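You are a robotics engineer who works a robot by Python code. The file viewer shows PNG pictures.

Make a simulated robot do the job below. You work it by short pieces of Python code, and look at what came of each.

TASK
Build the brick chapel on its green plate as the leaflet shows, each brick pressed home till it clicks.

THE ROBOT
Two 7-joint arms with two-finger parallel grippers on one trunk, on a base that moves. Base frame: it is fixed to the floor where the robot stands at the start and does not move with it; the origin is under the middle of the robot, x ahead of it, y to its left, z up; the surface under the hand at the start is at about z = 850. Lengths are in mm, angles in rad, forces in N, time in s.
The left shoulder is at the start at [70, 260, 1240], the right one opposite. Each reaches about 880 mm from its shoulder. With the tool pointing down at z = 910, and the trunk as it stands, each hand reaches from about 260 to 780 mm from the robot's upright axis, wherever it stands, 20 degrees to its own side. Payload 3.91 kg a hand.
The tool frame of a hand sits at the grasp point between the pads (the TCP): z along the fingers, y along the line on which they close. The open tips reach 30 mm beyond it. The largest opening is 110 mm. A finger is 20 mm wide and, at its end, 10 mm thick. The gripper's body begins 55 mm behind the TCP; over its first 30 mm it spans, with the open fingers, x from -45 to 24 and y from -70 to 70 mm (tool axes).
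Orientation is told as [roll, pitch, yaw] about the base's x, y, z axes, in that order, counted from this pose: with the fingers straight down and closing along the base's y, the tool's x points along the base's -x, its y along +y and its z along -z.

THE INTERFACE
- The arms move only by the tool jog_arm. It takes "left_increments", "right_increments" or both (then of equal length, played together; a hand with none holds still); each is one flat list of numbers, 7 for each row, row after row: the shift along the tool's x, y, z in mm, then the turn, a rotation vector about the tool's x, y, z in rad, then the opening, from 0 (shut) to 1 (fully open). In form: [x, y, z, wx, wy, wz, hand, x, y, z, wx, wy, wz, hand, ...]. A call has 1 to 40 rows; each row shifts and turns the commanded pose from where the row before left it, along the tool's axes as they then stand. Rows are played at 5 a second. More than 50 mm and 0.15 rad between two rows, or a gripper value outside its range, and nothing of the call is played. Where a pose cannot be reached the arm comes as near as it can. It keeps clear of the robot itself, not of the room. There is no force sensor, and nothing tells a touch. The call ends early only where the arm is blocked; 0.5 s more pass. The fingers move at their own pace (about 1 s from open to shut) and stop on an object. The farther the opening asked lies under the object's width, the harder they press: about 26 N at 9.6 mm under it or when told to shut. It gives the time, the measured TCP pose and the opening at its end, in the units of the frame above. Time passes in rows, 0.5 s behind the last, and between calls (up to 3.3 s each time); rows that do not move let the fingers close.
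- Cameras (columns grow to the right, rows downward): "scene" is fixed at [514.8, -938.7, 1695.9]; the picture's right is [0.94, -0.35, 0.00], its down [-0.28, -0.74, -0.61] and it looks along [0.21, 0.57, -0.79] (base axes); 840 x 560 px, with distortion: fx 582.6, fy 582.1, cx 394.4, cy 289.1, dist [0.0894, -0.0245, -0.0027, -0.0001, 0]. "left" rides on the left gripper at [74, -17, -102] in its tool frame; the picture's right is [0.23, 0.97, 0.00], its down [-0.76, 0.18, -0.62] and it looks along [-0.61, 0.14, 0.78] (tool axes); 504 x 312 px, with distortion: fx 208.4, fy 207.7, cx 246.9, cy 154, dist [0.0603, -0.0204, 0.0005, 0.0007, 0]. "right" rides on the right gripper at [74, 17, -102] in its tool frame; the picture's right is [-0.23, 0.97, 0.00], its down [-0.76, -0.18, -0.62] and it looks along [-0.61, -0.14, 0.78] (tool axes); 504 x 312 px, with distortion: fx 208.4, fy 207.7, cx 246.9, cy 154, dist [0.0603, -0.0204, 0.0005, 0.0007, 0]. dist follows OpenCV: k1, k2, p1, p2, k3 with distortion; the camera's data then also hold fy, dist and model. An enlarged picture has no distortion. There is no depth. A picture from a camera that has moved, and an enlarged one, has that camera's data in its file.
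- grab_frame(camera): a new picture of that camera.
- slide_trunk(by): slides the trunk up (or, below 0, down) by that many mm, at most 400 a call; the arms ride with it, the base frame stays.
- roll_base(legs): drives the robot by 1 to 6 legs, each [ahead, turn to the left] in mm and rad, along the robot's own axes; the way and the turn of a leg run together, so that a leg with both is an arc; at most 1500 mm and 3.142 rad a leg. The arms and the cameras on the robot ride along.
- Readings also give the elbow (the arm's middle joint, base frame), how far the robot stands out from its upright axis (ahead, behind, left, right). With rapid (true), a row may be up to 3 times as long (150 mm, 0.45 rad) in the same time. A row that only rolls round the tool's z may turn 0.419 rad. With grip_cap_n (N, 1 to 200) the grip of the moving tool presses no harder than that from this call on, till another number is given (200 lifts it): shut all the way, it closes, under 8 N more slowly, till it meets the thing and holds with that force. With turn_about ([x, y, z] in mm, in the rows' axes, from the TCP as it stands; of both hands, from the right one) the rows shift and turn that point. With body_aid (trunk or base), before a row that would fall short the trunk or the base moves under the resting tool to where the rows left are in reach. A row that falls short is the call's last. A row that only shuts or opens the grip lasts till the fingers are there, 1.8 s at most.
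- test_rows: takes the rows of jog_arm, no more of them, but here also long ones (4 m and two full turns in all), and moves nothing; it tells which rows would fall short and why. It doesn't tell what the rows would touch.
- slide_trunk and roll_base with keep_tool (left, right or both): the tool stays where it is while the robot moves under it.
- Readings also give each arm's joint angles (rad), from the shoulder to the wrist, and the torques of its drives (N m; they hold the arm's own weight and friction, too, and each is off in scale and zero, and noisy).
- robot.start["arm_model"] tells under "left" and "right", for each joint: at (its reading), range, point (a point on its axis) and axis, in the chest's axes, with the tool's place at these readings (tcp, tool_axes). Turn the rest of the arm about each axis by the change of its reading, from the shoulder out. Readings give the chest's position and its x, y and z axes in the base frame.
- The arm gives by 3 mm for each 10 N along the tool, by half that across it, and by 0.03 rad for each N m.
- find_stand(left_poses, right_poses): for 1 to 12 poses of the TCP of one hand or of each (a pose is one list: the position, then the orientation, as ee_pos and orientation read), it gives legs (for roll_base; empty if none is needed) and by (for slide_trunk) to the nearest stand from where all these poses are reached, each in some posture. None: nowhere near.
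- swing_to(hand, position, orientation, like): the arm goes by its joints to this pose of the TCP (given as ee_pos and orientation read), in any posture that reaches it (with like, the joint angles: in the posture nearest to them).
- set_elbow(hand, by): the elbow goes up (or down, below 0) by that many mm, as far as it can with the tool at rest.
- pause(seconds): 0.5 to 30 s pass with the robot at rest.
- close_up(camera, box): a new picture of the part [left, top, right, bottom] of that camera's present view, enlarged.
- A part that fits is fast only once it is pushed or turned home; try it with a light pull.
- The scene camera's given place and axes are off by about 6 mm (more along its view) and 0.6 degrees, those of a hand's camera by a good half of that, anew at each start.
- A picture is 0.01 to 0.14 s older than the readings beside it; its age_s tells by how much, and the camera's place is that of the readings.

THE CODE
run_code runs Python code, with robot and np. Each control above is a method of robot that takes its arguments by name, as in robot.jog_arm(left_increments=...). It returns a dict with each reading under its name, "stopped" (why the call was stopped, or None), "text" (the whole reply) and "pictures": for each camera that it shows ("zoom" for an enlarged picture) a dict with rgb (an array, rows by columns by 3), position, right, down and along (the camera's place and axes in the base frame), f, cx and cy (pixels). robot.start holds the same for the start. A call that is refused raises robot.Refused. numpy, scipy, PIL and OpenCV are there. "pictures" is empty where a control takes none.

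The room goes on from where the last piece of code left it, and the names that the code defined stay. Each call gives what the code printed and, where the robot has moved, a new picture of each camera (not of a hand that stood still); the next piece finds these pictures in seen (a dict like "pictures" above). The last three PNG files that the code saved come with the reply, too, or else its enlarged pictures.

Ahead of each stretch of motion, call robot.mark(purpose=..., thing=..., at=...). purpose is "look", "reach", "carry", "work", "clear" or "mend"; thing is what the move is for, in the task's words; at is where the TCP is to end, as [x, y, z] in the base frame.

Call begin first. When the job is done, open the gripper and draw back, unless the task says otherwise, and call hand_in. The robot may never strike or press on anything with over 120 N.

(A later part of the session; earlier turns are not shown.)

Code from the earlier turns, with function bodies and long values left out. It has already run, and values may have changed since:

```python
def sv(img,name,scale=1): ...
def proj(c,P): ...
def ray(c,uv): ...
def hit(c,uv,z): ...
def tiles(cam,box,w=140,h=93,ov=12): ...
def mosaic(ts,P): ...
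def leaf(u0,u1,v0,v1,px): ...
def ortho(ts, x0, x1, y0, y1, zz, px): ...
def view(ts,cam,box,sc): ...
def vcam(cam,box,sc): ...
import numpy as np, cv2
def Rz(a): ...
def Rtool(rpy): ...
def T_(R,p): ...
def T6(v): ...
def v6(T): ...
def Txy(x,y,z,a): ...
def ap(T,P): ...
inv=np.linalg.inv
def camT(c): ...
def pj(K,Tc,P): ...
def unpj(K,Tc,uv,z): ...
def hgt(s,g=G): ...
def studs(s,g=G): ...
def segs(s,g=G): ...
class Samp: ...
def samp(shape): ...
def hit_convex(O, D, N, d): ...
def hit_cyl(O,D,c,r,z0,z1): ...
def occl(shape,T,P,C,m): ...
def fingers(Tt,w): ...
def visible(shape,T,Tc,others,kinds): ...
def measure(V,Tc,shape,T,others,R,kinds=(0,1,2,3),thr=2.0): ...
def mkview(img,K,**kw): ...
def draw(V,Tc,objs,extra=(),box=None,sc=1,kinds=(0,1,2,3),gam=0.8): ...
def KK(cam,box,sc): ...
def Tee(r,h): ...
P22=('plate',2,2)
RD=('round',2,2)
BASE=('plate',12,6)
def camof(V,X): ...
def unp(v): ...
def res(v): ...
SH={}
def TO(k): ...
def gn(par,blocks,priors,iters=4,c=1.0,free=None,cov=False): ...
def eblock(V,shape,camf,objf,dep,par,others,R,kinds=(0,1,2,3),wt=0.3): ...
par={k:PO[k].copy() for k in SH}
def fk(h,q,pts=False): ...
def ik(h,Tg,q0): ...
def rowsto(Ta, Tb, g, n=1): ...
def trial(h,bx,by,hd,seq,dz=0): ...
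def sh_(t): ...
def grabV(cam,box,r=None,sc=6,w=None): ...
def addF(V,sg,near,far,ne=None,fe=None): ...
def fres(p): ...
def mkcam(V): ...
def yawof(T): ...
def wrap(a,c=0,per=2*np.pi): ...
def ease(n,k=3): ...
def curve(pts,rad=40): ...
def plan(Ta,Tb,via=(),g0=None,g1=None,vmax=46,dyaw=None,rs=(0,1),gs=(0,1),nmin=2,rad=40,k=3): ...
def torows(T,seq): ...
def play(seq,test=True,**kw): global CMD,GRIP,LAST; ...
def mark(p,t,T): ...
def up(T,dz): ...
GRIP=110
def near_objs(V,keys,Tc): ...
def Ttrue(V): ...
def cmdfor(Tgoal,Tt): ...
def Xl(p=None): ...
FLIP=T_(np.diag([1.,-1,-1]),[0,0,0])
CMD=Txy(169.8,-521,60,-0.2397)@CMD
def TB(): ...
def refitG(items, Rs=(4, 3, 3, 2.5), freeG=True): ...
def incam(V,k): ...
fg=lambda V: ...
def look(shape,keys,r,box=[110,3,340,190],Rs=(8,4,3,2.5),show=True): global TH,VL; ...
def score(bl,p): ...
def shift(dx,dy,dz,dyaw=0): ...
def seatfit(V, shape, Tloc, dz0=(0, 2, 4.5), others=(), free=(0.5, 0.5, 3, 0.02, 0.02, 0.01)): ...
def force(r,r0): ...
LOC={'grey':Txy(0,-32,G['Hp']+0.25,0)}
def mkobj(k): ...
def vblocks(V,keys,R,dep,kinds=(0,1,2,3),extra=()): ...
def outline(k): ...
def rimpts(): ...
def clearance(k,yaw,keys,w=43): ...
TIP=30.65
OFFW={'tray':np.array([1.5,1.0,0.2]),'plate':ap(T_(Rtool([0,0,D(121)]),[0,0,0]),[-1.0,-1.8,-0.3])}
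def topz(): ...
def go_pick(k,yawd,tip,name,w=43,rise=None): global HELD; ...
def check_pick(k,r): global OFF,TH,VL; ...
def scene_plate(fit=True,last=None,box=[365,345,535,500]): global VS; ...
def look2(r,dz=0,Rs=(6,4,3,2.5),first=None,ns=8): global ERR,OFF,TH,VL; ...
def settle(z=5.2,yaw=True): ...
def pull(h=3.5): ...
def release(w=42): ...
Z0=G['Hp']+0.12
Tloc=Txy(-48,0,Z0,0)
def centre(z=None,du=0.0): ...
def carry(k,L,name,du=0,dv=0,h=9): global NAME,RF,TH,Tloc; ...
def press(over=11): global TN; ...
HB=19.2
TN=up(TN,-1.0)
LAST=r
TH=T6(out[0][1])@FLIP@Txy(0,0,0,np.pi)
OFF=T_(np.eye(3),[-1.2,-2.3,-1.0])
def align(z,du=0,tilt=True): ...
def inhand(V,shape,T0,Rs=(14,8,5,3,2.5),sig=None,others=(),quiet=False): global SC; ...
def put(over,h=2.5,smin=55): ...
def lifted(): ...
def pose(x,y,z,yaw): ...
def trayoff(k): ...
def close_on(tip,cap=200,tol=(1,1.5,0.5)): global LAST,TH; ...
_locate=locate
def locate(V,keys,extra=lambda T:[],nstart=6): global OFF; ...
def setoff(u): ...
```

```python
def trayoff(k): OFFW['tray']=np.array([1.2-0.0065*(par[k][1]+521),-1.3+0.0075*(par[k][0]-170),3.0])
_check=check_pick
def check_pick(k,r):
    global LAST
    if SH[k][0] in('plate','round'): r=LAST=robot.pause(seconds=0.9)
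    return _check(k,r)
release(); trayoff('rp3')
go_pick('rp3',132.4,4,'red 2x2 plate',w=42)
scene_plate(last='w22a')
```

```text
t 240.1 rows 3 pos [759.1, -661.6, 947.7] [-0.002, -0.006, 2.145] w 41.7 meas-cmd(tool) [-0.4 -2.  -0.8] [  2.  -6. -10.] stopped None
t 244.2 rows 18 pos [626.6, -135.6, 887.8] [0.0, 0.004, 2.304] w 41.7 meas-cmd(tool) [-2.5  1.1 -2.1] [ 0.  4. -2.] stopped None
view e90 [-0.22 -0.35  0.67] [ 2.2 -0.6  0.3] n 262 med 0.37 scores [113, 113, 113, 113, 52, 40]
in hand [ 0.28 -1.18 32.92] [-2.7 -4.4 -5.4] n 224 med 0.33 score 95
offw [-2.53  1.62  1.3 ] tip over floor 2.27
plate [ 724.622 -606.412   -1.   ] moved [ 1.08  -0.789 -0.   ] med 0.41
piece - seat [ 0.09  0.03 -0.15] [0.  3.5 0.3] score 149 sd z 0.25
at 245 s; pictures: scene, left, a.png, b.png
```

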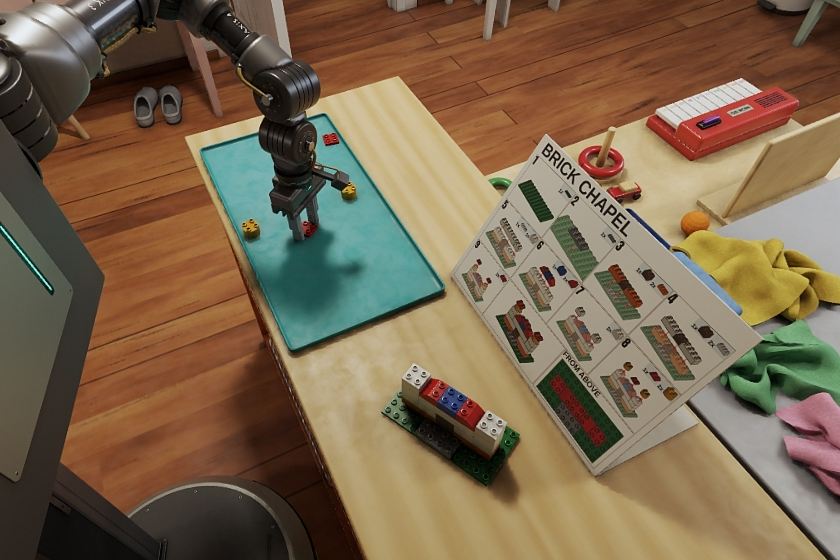

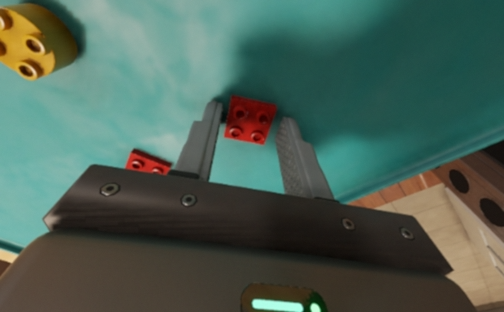

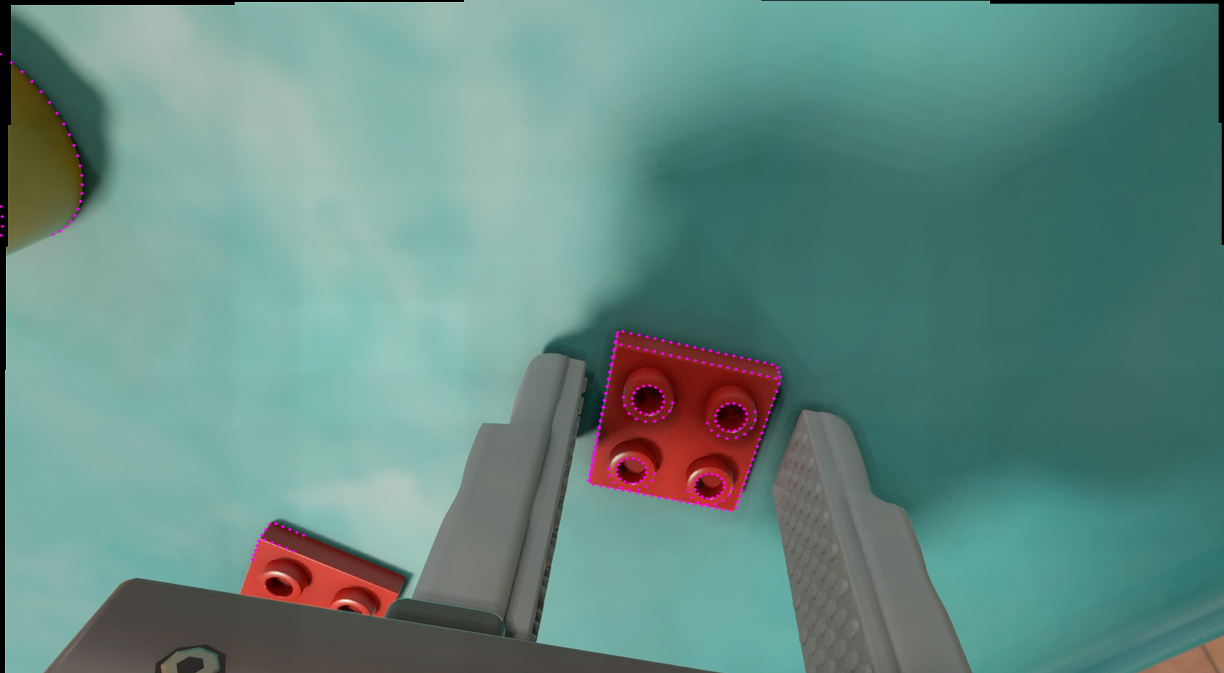

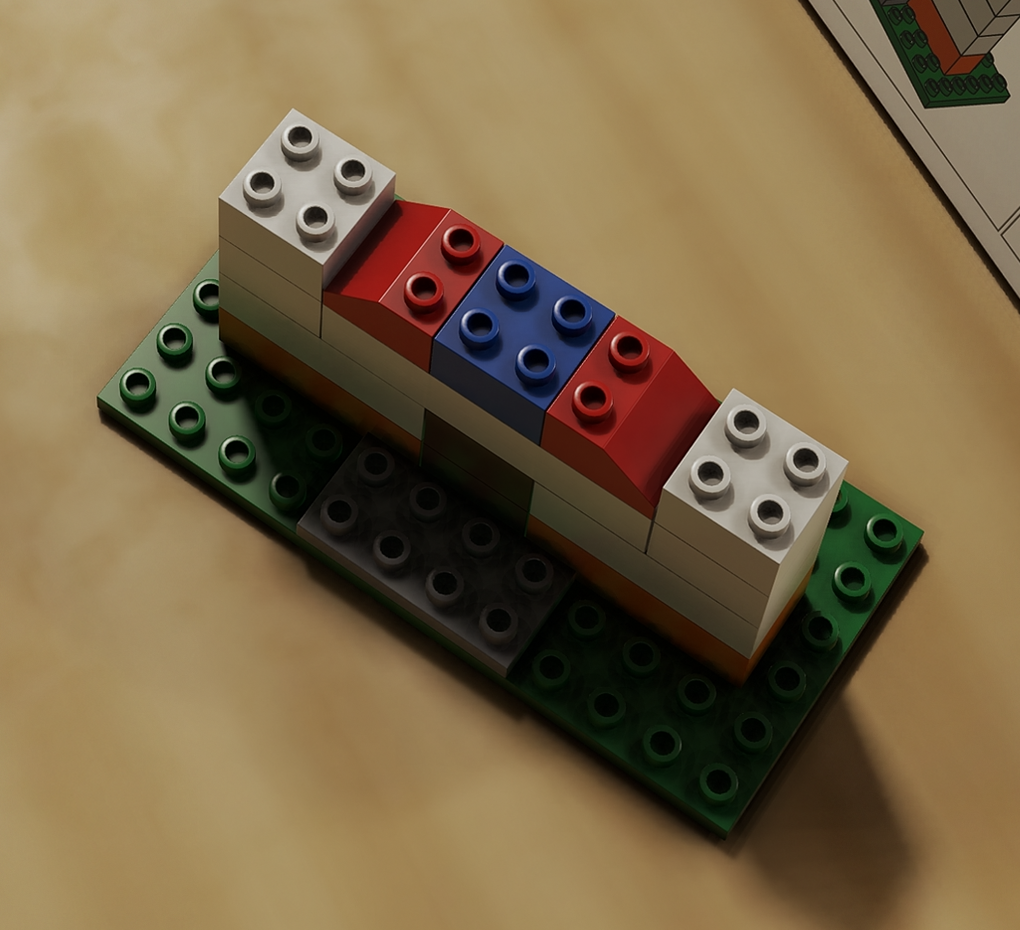

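```python
close_on(1.0); setoff(0)
V=grabV('left',[190,30,320,190],LAST); TH=inhand(V,P22,TH); print('tip over bottom',TH[2,3]-TIP)
assert -0.3<TH[2,3]-TIP<2.2 and abs(v6(TH@inv(FLIP))[4])<0.04
carry('rp3',Txy(0,0,Z0+4*HB,0),'red 2x2 plate',h=8.5)
```

```text
t 246.2 rows 2 pos [626.9, -135.5, 885.8] [0.002, 0.006, 2.304] w 31.0 meas-cmd(tool) [-2.6  2.  -1.3] [-2.  6. -2.] stopped None
w 31.0
in hand [-0.26 -0.09 31.84] [ 2.4 -5.   4.4] n 170 med 0.36 score 66
tip over bottom 1.1869015086291093
in hand [-0.27 -0.08 31.84] [ 2.4 -5.   4.7] n 171 med 0.36 score 66
t 250.9 rows 18 pos [722.2, -606.7, 971.3] [-0.001, 0.003, 2.14] w 31.0 meas-cmd(tool) [-2.6 -0.8 -0.8] [ 1.  3. -2.] stopped None
in hand [-0.36 -0.07 31.83] [ 1.7 -6.2  6.3] n 173 med 0.48 score 62
view e91 [-0.29 -0.78  0.81] [ 0.1  2.  -2.7] n 1516 med 0.48 scores [627, 582, 581, 575, 564, 564, 559, 467]
BRICK - SEAT [-1.2  -1.3   6.94] [ 2.8  1.2 -4.7] true-cmd [-2.51 -1.6   0.17] [ 1.1  5.  -4.9] F [0. 0. 0.]
offw [-0.    2.97 -0.17]
at 252 s; pictures: scene, left, a.png
```

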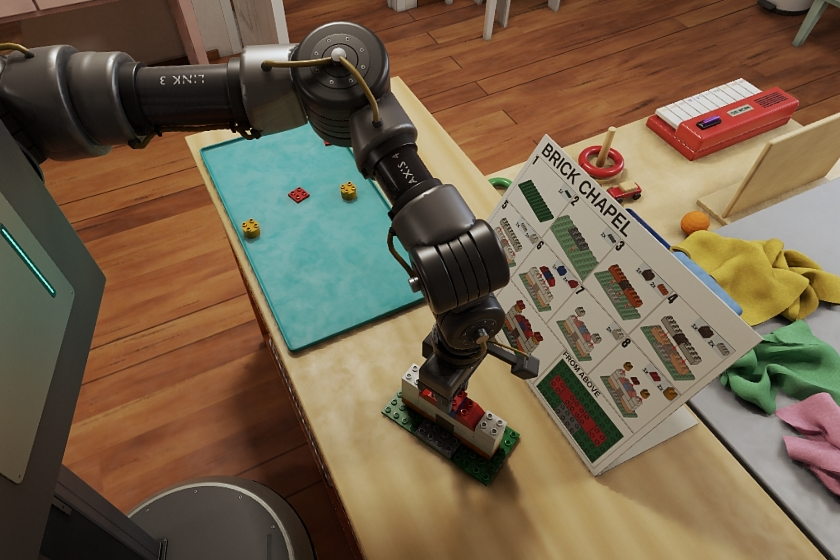

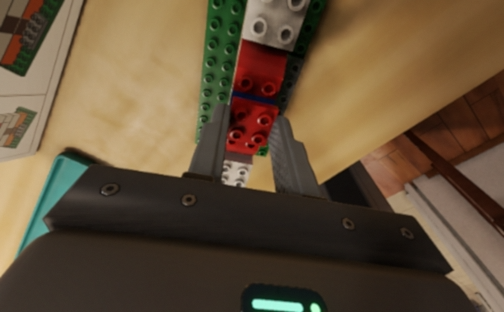

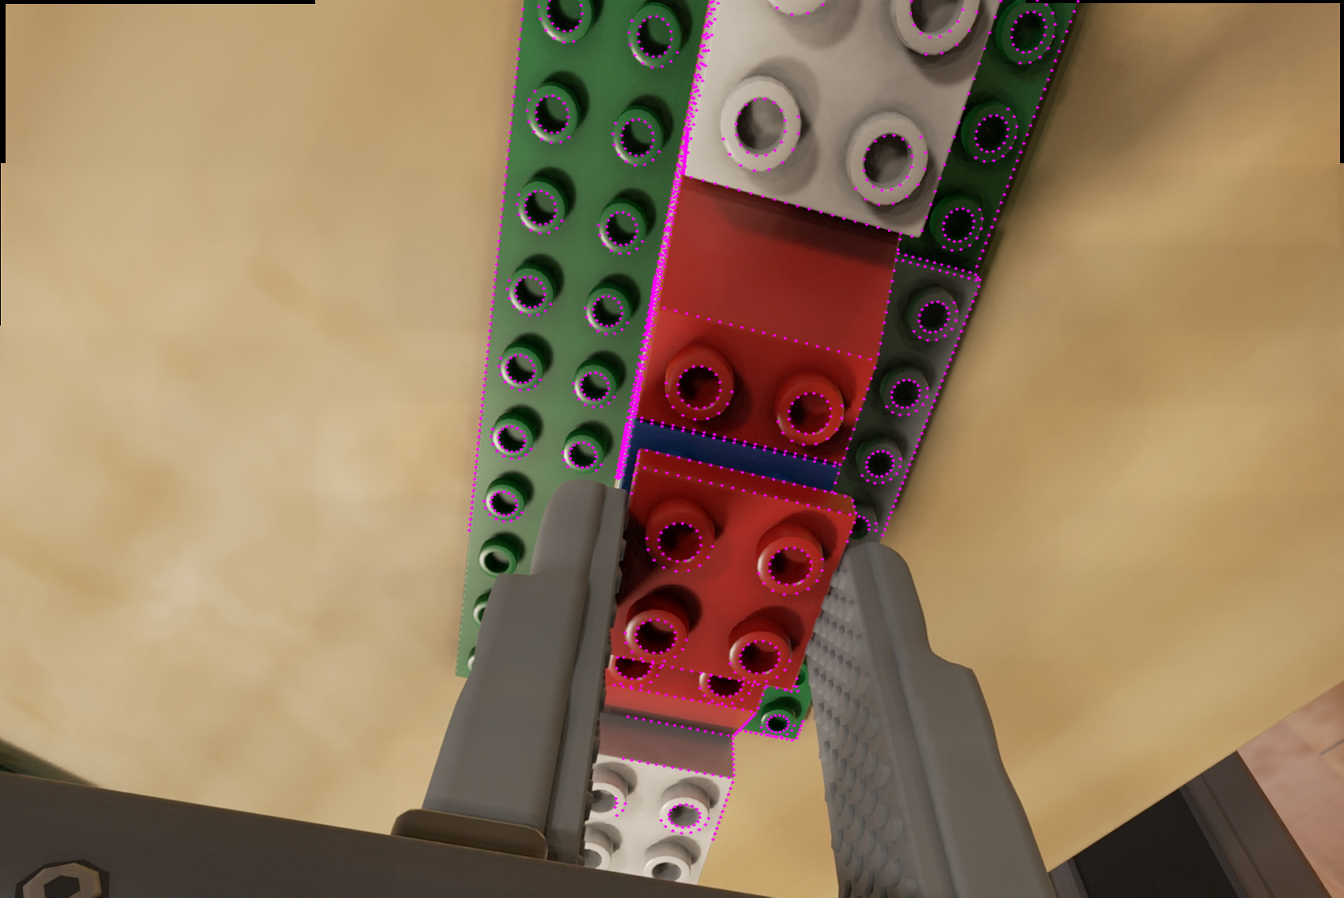

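```python
put(9.5,h=2.5,smin=48); lifted()
```

```text
t 252.4 rows 2 pos [724.6, -607.3, 971.4] [-0.001, 0.005, 2.142] w 31.0 meas-cmd(tool) [-2.1 -1.2 -1.4] [ 1.  5. -4.] stopped None
in hand [-0.38 -0.07 31.86] [ 1.7 -6.3  6.3] n 172 med 0.48 score 61
view e92 [ 0.24 -0.55  1.21] [ 0.1  0.2 -1.1] n 1499 med 0.48 scores [638, 637, 637, 553, 539, 505, 395, 188]
BRICK - SEAT [0.77 0.15 6.82] [ 2.9  1.1 -4.3] true-cmd [-1.83 -1.75 -0.17] [ 1.1  5.2 -5.3] F [ 1.4 -1.4 -1.7]
t 254.2 rows 8 pos [724.0, -607.2, 963.5] [-0.005, 0.007, 2.14] w 31.1 meas-cmd(tool) [-1.7 -0.9 -9.8] [ 5.  7. -2.] stopped None
in hand [-0.37 -0.07 31.27] [ 1.4 -7.4  6.5] n 173 med 0.31 score 70
view e93 [-0.29 -0.7   0.47] [-0.7  1.2 -5.2] n 1449 med 0.48 scores [613, 612, 608, 605, 525, 475, 475, 474, 473, 428]
BRICK - SEAT [-0.08 -0.04  0.25] [ 5.7 -0.8 -2.3] true-cmd [-2.01 -1.61 -9.33] [ 4.3  8.2 -7.5] F [  1.6  -1.  -20. ]
t 255.1 rows 3 pos [723.9, -608.1, 966.4] [-0.002, -0.001, 2.141] w 31.0 meas-cmd(tool) [-1.  -0.3 -0.7] [ 2. -1. -3.] stopped None
hand rose by (reading) 2.9
in hand [-0.39 -0.08 31.27] [ 1.3 -7.3  6.3] n 172 med 0.32 score 71
view e94 [-0.84 -1.28  3.36] [ 1.6  5.8 -4. ] n 1439 med 0.46 scores [615, 614, 613, 604, 603, 468, 422, 210]
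BRICK - SEAT [-0.05 -0.04  0.25] [ 4.9  2.6 -2.4] true-cmd [-1.86 -1.63  2.67] [ 3.6  4.8 -7.2] F [ 1.3 -0.5  1.3]
plate lifted by 3.9 [-0.296 -0.481 -0.004]
at 255 s; pictures: scene, left, a.png
```

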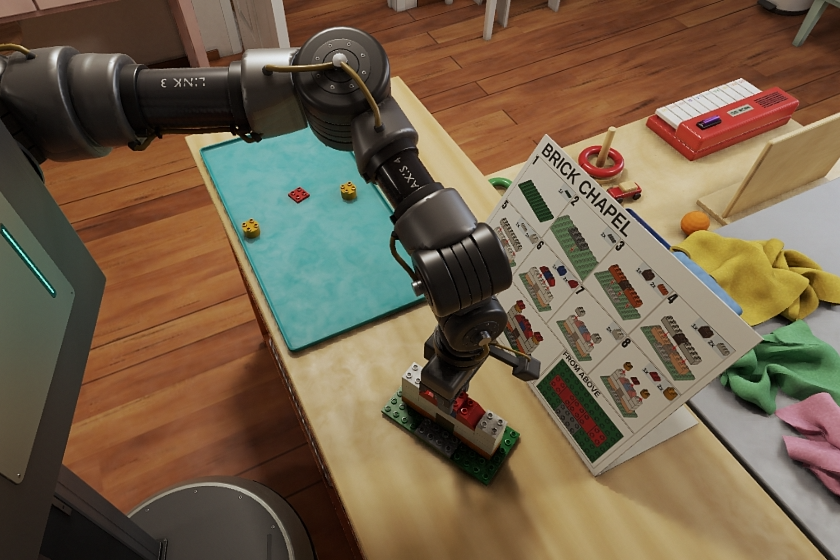

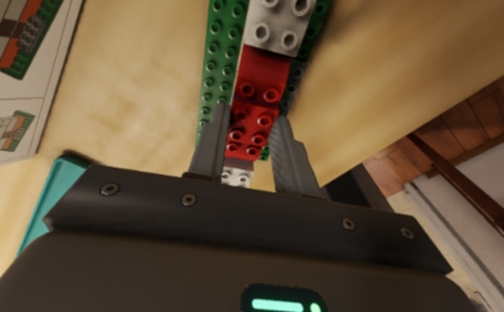

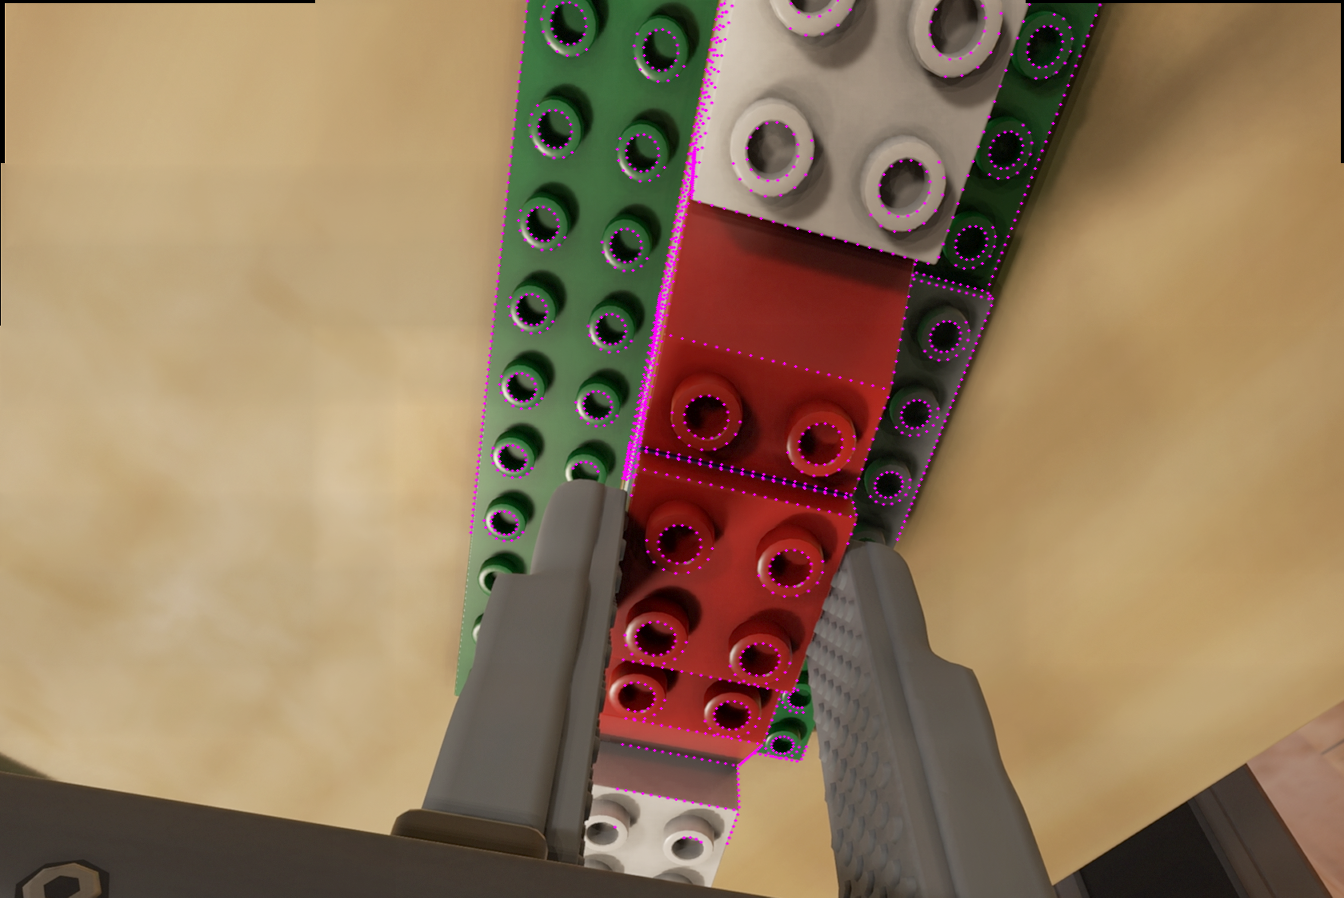

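```python
def trayoff(k): OFFW['tray']=np.array([0.6-0.0065*(par[k][1]+521),-1.3+0.0075*(par[k][0]-170),1.8])
def setoff(u): OFFW['plate']=TB()[:3,:3]@np.array([-1.7+0.003*u,2.3,0.6])
Tloc=up(Tloc,0.2); TN=up(TN,-0.5)
release(); trayoff('y2')
go_pick('y2',199.4,5,'yellow round brick',w=41)
scene_plate(last='rp3')
```

```text
t 256.2 rows 3 pos [723.2, -607.7, 963.1] [-0.004, 0.001, 2.141] w 41.8 meas-cmd(tool) [-1.7  0.  -0.6] [ 4.  1. -3.] stopped None
t 260.4 rows 18 pos [525.3, -102.6, 888.5] [-0.004, 0.004, -2.807] w 41.8 meas-cmd(tool) [-2.2 -2.5 -0.6] [ 4.  4. -4.] stopped None
view e95 [ 0.27 -0.21 -0.94] [-0.6  3.2 -1. ] n 178 med 0.4 scores [75, 75, 75, 75, 74, 74]
in hand [ 0.22  0.77 35.59] [-2.2 -7.8 -1.8] n 178 med 0.39 score 75
offw [-2.82  1.85  1.72] tip over floor 4.94
plate [ 725.091 -606.756   -1.002] moved [ 0.469 -0.344 -0.001] med 0.41
piece - seat [-0.03 -0.01  0.06] [-0.3  0.7 -0.4] score 121 sd z 0.23
at 261 s; pictures: scene, left, a.png, b.png
```

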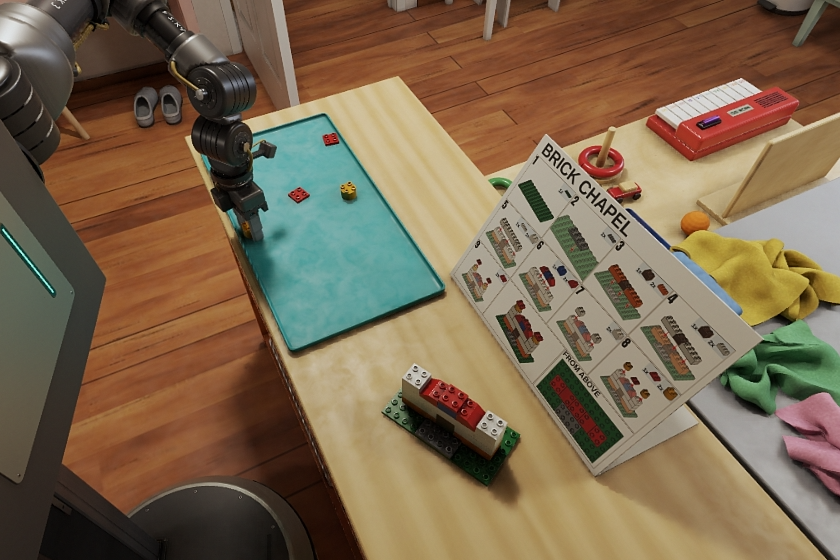

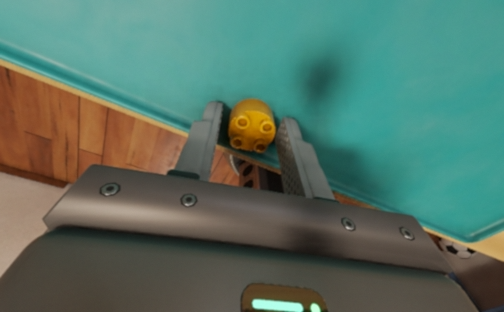

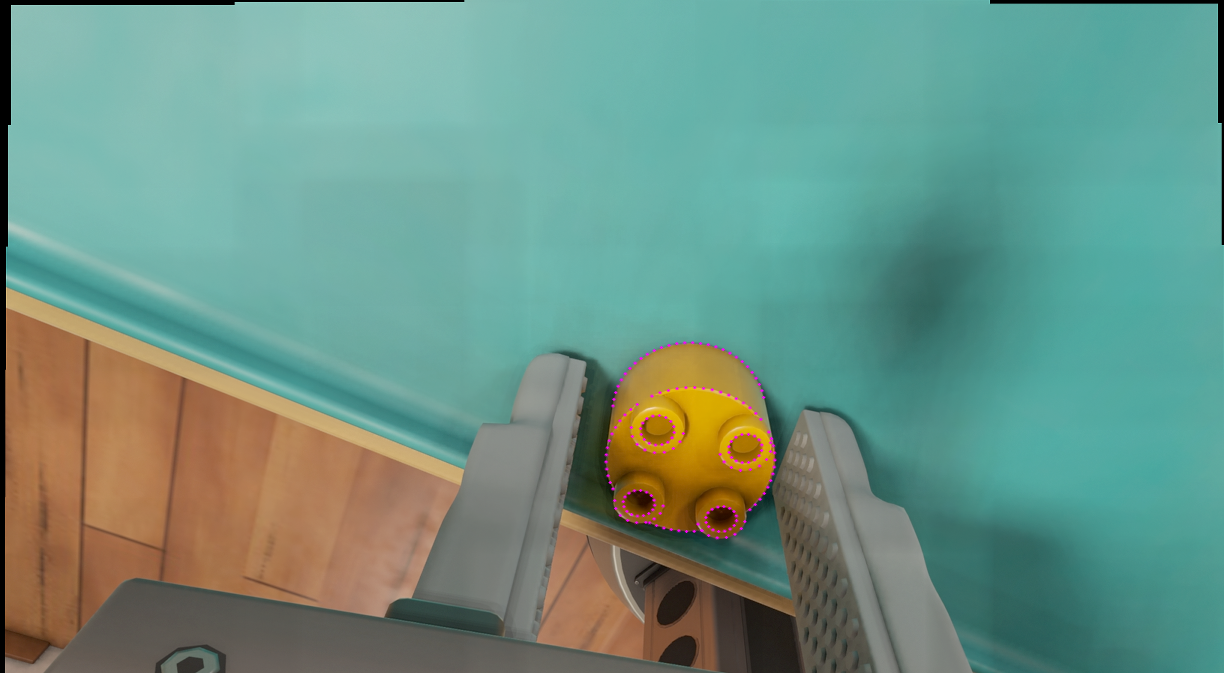

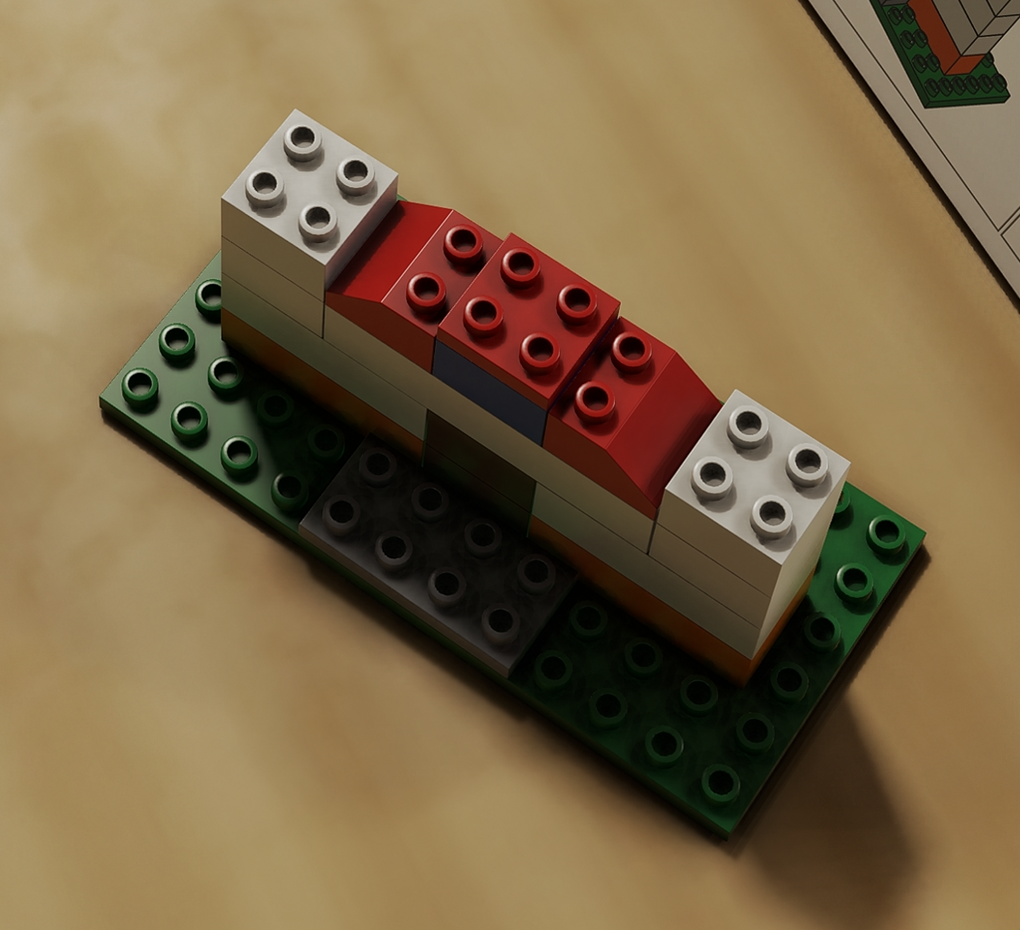

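```python
close_on(5.0); setoff(-64)
carry('y2',Txy(-64,0,Z0+4*HB,0),'yellow round brick',h=9)
sv(draw(VL,Xl(),[(RD,TH)],fingers(np.eye(4),VL['w']),box=[700,480,1150,950],sc=2.2,gam=0.7),'b.png')
```

```text
t 262.0 rows 1 pos [525.4, -102.7, 888.7] [-0.003, 0.004, -2.807] w 30.5 meas-cmd(tool) [-2.1 -2.4 -0.8] [ 3.  4. -4.] stopped None
w 30.5
in hand [-0.07 -0.05 35.54] [  1.6 -11.8  -0.1] n 153 med 0.49 score 52
t 266.7 rows 18 pos [689.3, -554.5, 977.8] [-0.003, -0.001, 2.136] w 30.5 meas-cmd(tool) [-0.8 -0.3 -2.3] [ 3. -1. -4.] stopped None
in hand [ 0.08 -0.1  35.79] [-0.7 -2.5  1.3] n 151 med 0.64 score 42
view e96 [-0.88 -0.02  1.25] [12.   1.   0.9] n 1333 med 0.42 scores [585, 585, 585, 581, 562, 528, 481, 166]
BRICK - SEAT [-0.05 -1.62  9.55] [14.3  2.4 -4.8] true-cmd [-1.67 -0.02 -1.39] [15.  -0.  -4.5] F [0. 0. 0.]
offw [-0.87  1.43  1.39]
at 268 s; pictures: scene, left, a.png, b.png
```

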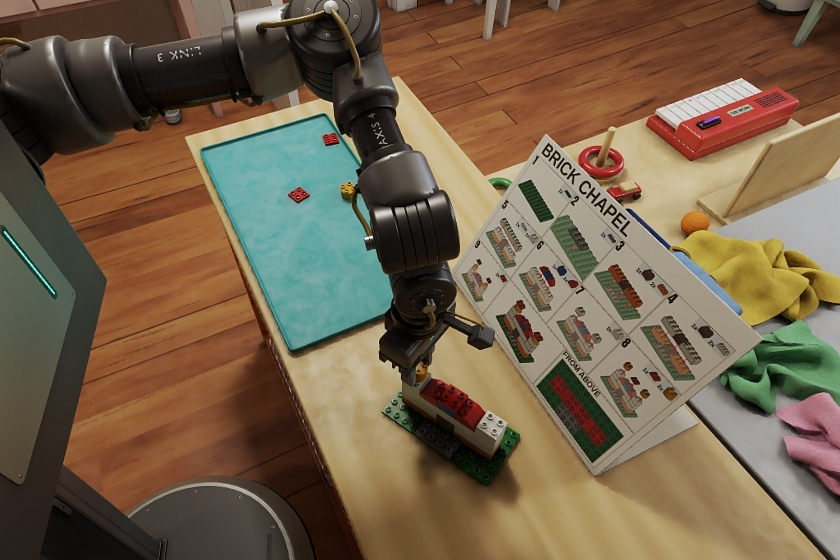

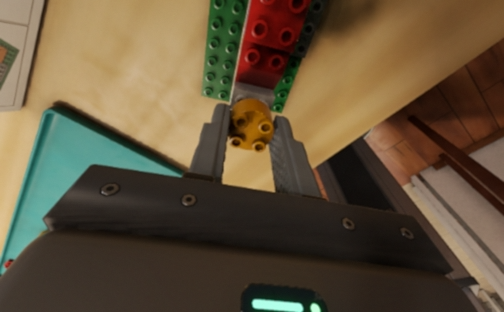

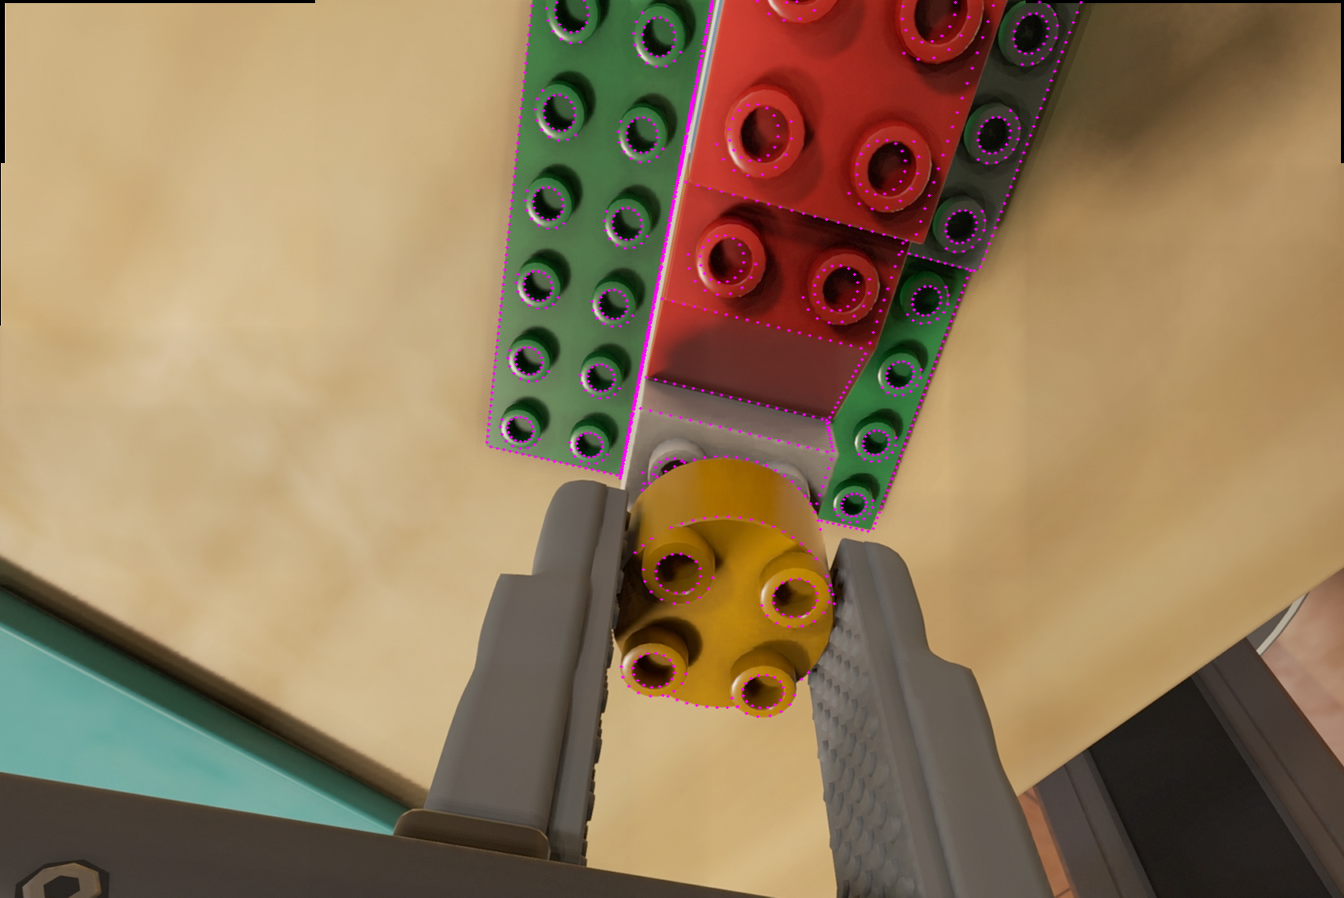

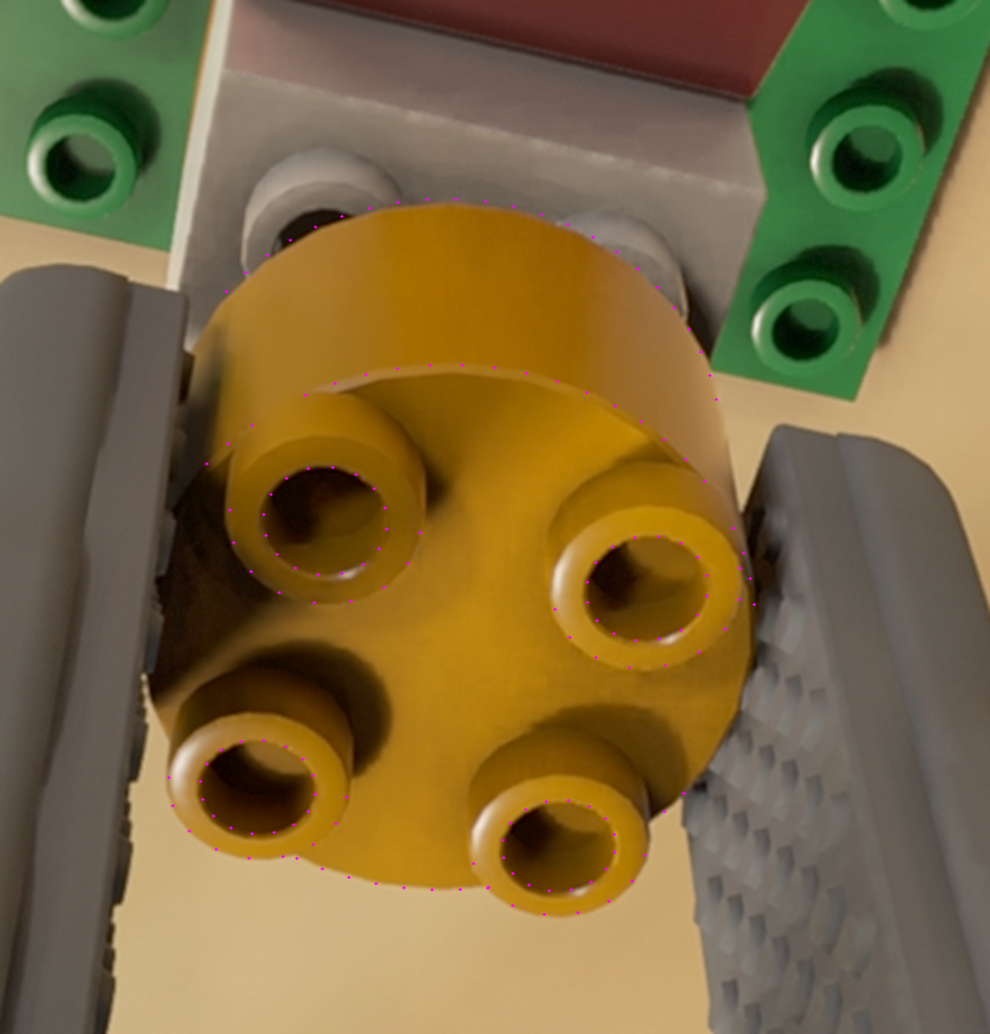

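```python
_measure=measure
def measure(V,Tc,shape,T,others,R,kinds=(0,1,2,3),thr=2.0):
    idx,uv,n,w=_measure(V,Tc,shape,T,others,R,kinds,thr)
    if V.get('asm') and shape!=BASE and len(idx) and abs(Tc[2,3])>500:
        Ti=inv(TB()); P=ap(Ti@T,samp(shape).P[idx]); k=samp(shape).kind[idx]
        ok=~((abs(P[:,1]-15.74)<0.8)&(k<2)); w=w*np.where(P[:,2]>60,1.4,1)
        return idx[ok],uv[ok],n[ok],w[ok]
    return idx,uv,n,w
def locate(V,keys,extra=lambda T:[],nstart=6):
    global OFF
    V['asm']='base' in keys
    o=OFF.copy(); bl=_locate(V,keys,extra,nstart)
    bad=lambda: np.median(abs(np.concatenate([b[0](par) for b in bl])))>0.63 or abs(par[V['e']][3])>0.008
    if V['asm'] and bad():
        OFF=o; bl=_locate(V,keys,extra,24)
        assert not bad(),'poor view fit'
    return bl
RF=LAST=robot.pause(seconds=0.5)
look2(RF,ns=12)
```

```text
in hand [ 0.25 -0.11 35.67] [-1.   1.5  0.1] n 142 med 0.59 score 42
view e97 [-0.87 -1.71  1.13] [-2.8  0.9 -3.7] n 885 med 0.5 scores [446, 446, 446, 446, 445, 443, 275, 272, 194, 190, 184, 139]
BRICK - SEAT [ 0.13 -0.45  9.78] [-0.8 -1.4  1. ] true-cmd [-1.67 -1.71 -1.52] [ 0.2 -0.1 -9.2] F [0. 0. 0.]
at 268 s; pictures: scene, a.png
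```

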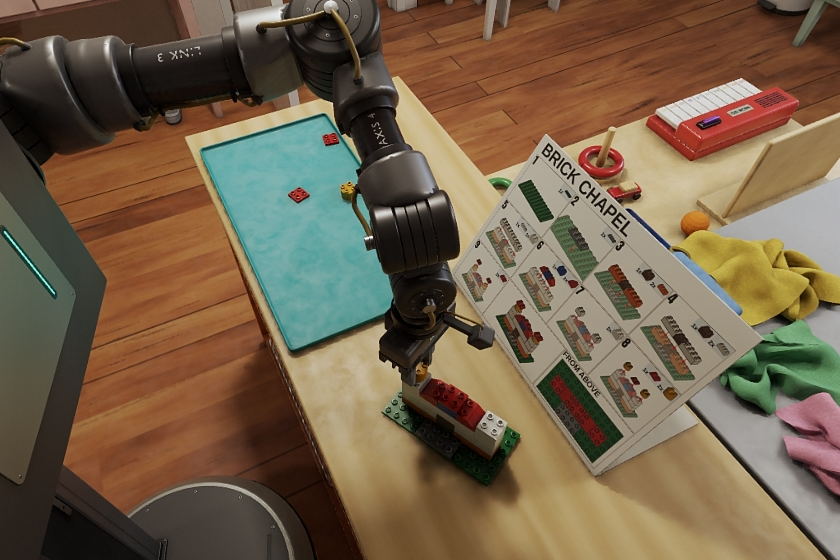

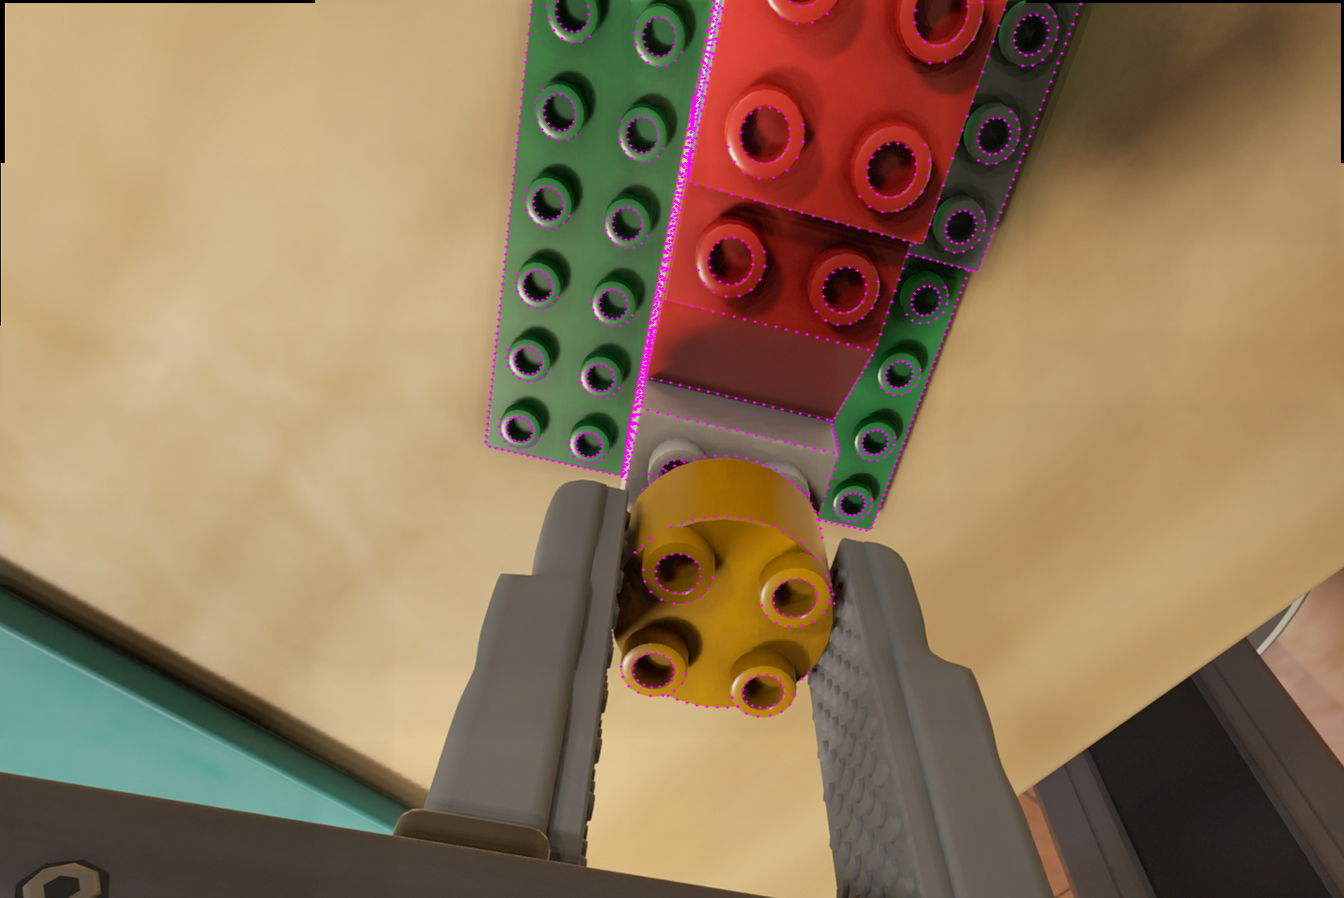

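```python
centre(6.0,0.1)
assert np.hypot(*ERR[:2])<1.2 and SC>36
press(9.5)
assert abs(ERR[2])<0.8 and np.hypot(*ERR[:2])<0.6, 'not home'
z=ERR[2]; pull(2.5); lifted()
```

```text
t 268.9 rows 2 pos [688.9, -553.6, 974.1] [-0.003, -0.001, 2.137] w 30.5 meas-cmd(tool) [-1.8  0.  -2.4] [ 3. -1. -5.] stopped None
in hand [ 0.36 -0.12 35.58] [-1.6  3.9  0. ] n 142 med 0.55 score 44
view e98 [ 0.39 -1.37  0.9 ] [-2.8  1.2 -3.6] n 864 med 0.49 scores [429, 429, 429, 275, 263, 248, 218, 171]
BRICK - SEAT [ 0.48 -0.36  6.11] [-1.4 -4.1  1. ] true-cmd [-1.41 -1.34 -1.53] [ 0.2  0.2 -9.1] F [-0.7 -1.  -1.8]
t 270.6 rows 8 pos [689.8, -552.6, 967.3] [-0.007, 0.005, 2.138] w 30.5 meas-cmd(tool) [ -1.7  -0.9 -11.2] [ 7.  5. -7.] stopped None
in hand [ 0.35 -0.11 35.54] [-1.6  3.  -0. ] n 150 med 0.6 score 47
view e99 [ 0.32 -0.48  0.42] [-1.9  1.2 -5.8] n 838 med 0.49 scores [408, 406, 337, 257, 238, 231, 172, 169, 123, 120]
BRICK - SEAT [ 0.25  0.22 -0.17] [ 3.5 -9.3  4.2] true-cmd [ -1.35  -1.4  -10.81] [  5.1   6.3 -12.3] F [  0.3  -1.7 -20.3]
t 271.7 rows 3 pos [691.2, -552.9, 970.6] [-0.002, -0.003, 2.136] w 30.5 meas-cmd(tool) [-0.7 -1.9 -2.5] [ 2. -3. -4.] stopped None
hand rose by (reading) 3.3
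in hand [ 0.35 -0.12 35.54] [-1.7  3.5 -0.2] n 149 med 0.59 score 45
view e100 [-0.95  0.55  3.61] [ 3.7 15.2 -7. ] n 836 med 0.46 scores [426, 426, 426, 426, 425, 425, 220, 118]
BRICK - SEAT [ 0.19  0.24 -0.06] [  4.  -15.8   3.6] true-cmd [-1.63 -1.39  1.08] [  5.8  12.2 -11.5] F [-1.5 -0.6  1.8]
plate lifted by 1.8 [-0.423  0.556 -0.008]
at 272 s; pictures: scene, left, a.png
```

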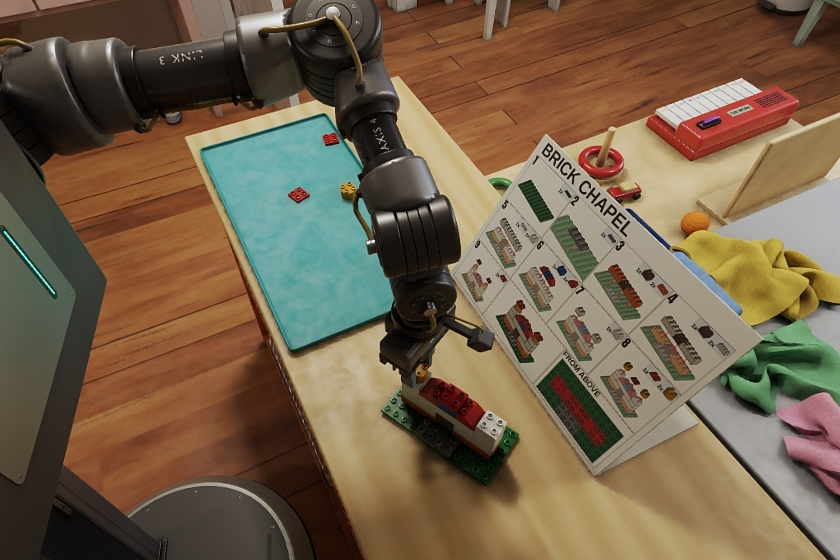

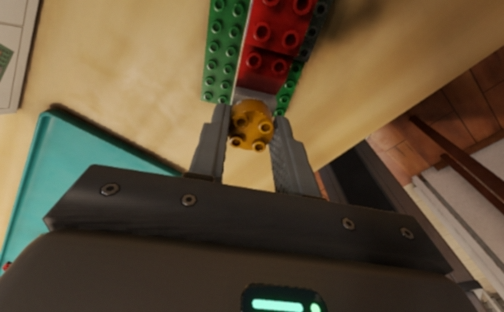

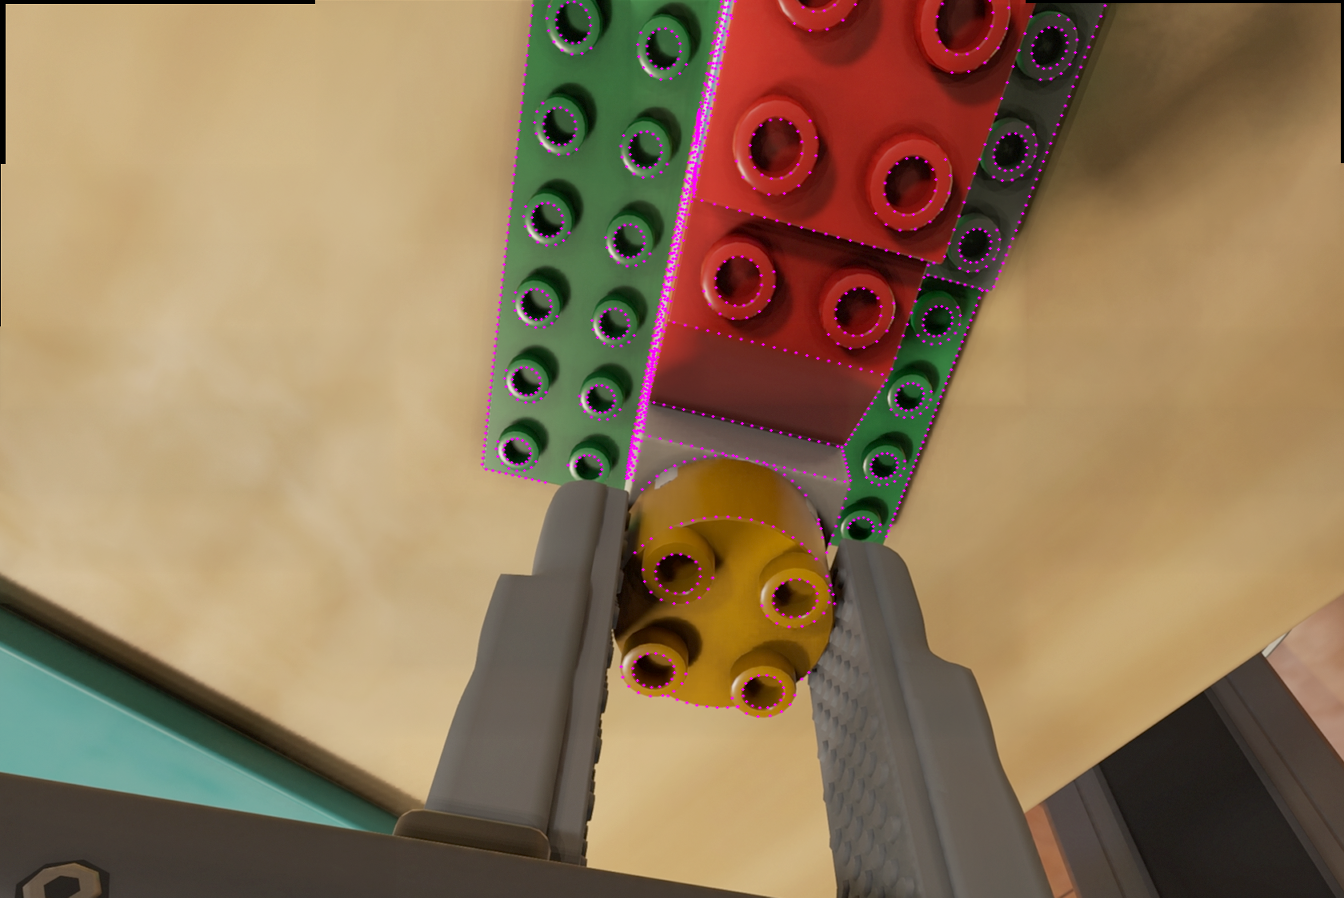

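```python
release(); trayoff('y1')
go_pick('y1',102.7,5,'yellow round brick',w=42)
scene_plate(last='y2',box=[365,335,535,500])
def checkall():
    keys=['base']+list(LOC)
    for k in LOC:
        print(k,end=' '); seatfit(VS,SH[k],LOC[k],dz0=(0,),others=[(SH[j],mkobj(j)(par)) for j in keys if j!=k],free=(0.1,0.1,3,.002,.005,.003))
checkall()
```

```text
t 272.6 rows 3 pos [690.0, -553.8, 968.2] [-0.002, 0.001, 2.138] w 42.0 meas-cmd(tool) [-0.5 -0.4 -2.8] [ 2.  1. -6.] stopped None
t 276.4 rows 17 pos [736.4, -68.6, 891.3] [0.001, -0.004, 1.787] w 42.0 meas-cmd(tool) [-3.8 -0.  -3.4] [-1. -4. -3.] stopped None
view e101 [0.26 0.62 0.19] [ 0.8  1.  -0.2] n 178 med 0.46 scores [70, 70, 70, 70, 70, 70]
in hand [-0.2   1.   37.54] [ 0.   0.8 -4.3] n 178 med 0.48 score 70
offw [-1.31  2.92  3.69] tip over floor 6.89
plate [ 726.246 -605.484   -1.016] moved [ 1.155  1.272 -0.014] med 0.42
piece - seat [0.01 0.01 0.79] [-0.4  0.5  0. ] score 70 sd z 0.25
grey piece - seat [-0.04 -0.03  0.09] [-0.2  1.1  0.5] score 151 sd z 0.26
or1 piece - seat [-0.03 -0.02  0.17] [ 0.1 -1.5  0. ] score 65 sd z 0.31
br2 piece - seat [0.03 0.02 0.4 ] [-0.1  1.   0.5] score 23 sd z 0.45
or2 piece - seat [0.02 0.   0.16] [-0.1  0.6  0.8] score 89 sd z 0.31
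w24b piece - seat [-0.04 -0.02  0.44] [-0.4 -0.7 -0.3] score 70 sd z 0.3
br1 piece - seat [0.02 0.01 0.05] [0.1 0.7 0.8] score 26 sd z 0.35
w24a piece - seat [ 0.01 -0.01  0.36] [-0.4 -1.   0.4] score 97 sd z 0.29
w22d piece - seat [-0.03 -0.02  0.37] [ 0.1 -0.2 -1.3] score 38 sd z 0.37
w26 piece - seat [-0.02 -0.   -0.29] [ 0.7 -0.9 -0.6] score 98 sd z 0.27
w22c piece - seat [0.04 0.01 0.39] [-0.1  1.4  0.4] score 64 sd z 0.32
slA piece - seat [ 0.07  0.04 -0.25] [0.1 4.7 0.7] score 107 sd z 0.23
blue piece - seat [-0.04 -0.02  0.02] [-0.2 -0.8 -0.8] score 49 sd z 0.32
slB piece - seat [ 0.03  0.01 -0.36] [-0.4  2.3 -0.1] score 101 sd z 0.25
w22b piece - seat [-0.01 -0.    0.51] [ 0.   0.3 -0.3] score 72 sd z 0.28
w22a piece - seat [ 0.08  0.02 -0.13] [0.1 3.3 0.4] score 148 sd z 0.25
rp3 piece - seat [-0.04 -0.02  0.07] [-0.3  0.5 -0.5] score 121 sd z 0.23
y2 piece - seat [0.01 0.01 0.79] [-0.4  0.5  0. ] score 70 sd z 0.25
at 277 s; pictures: scene, left, a.png, b.png
```

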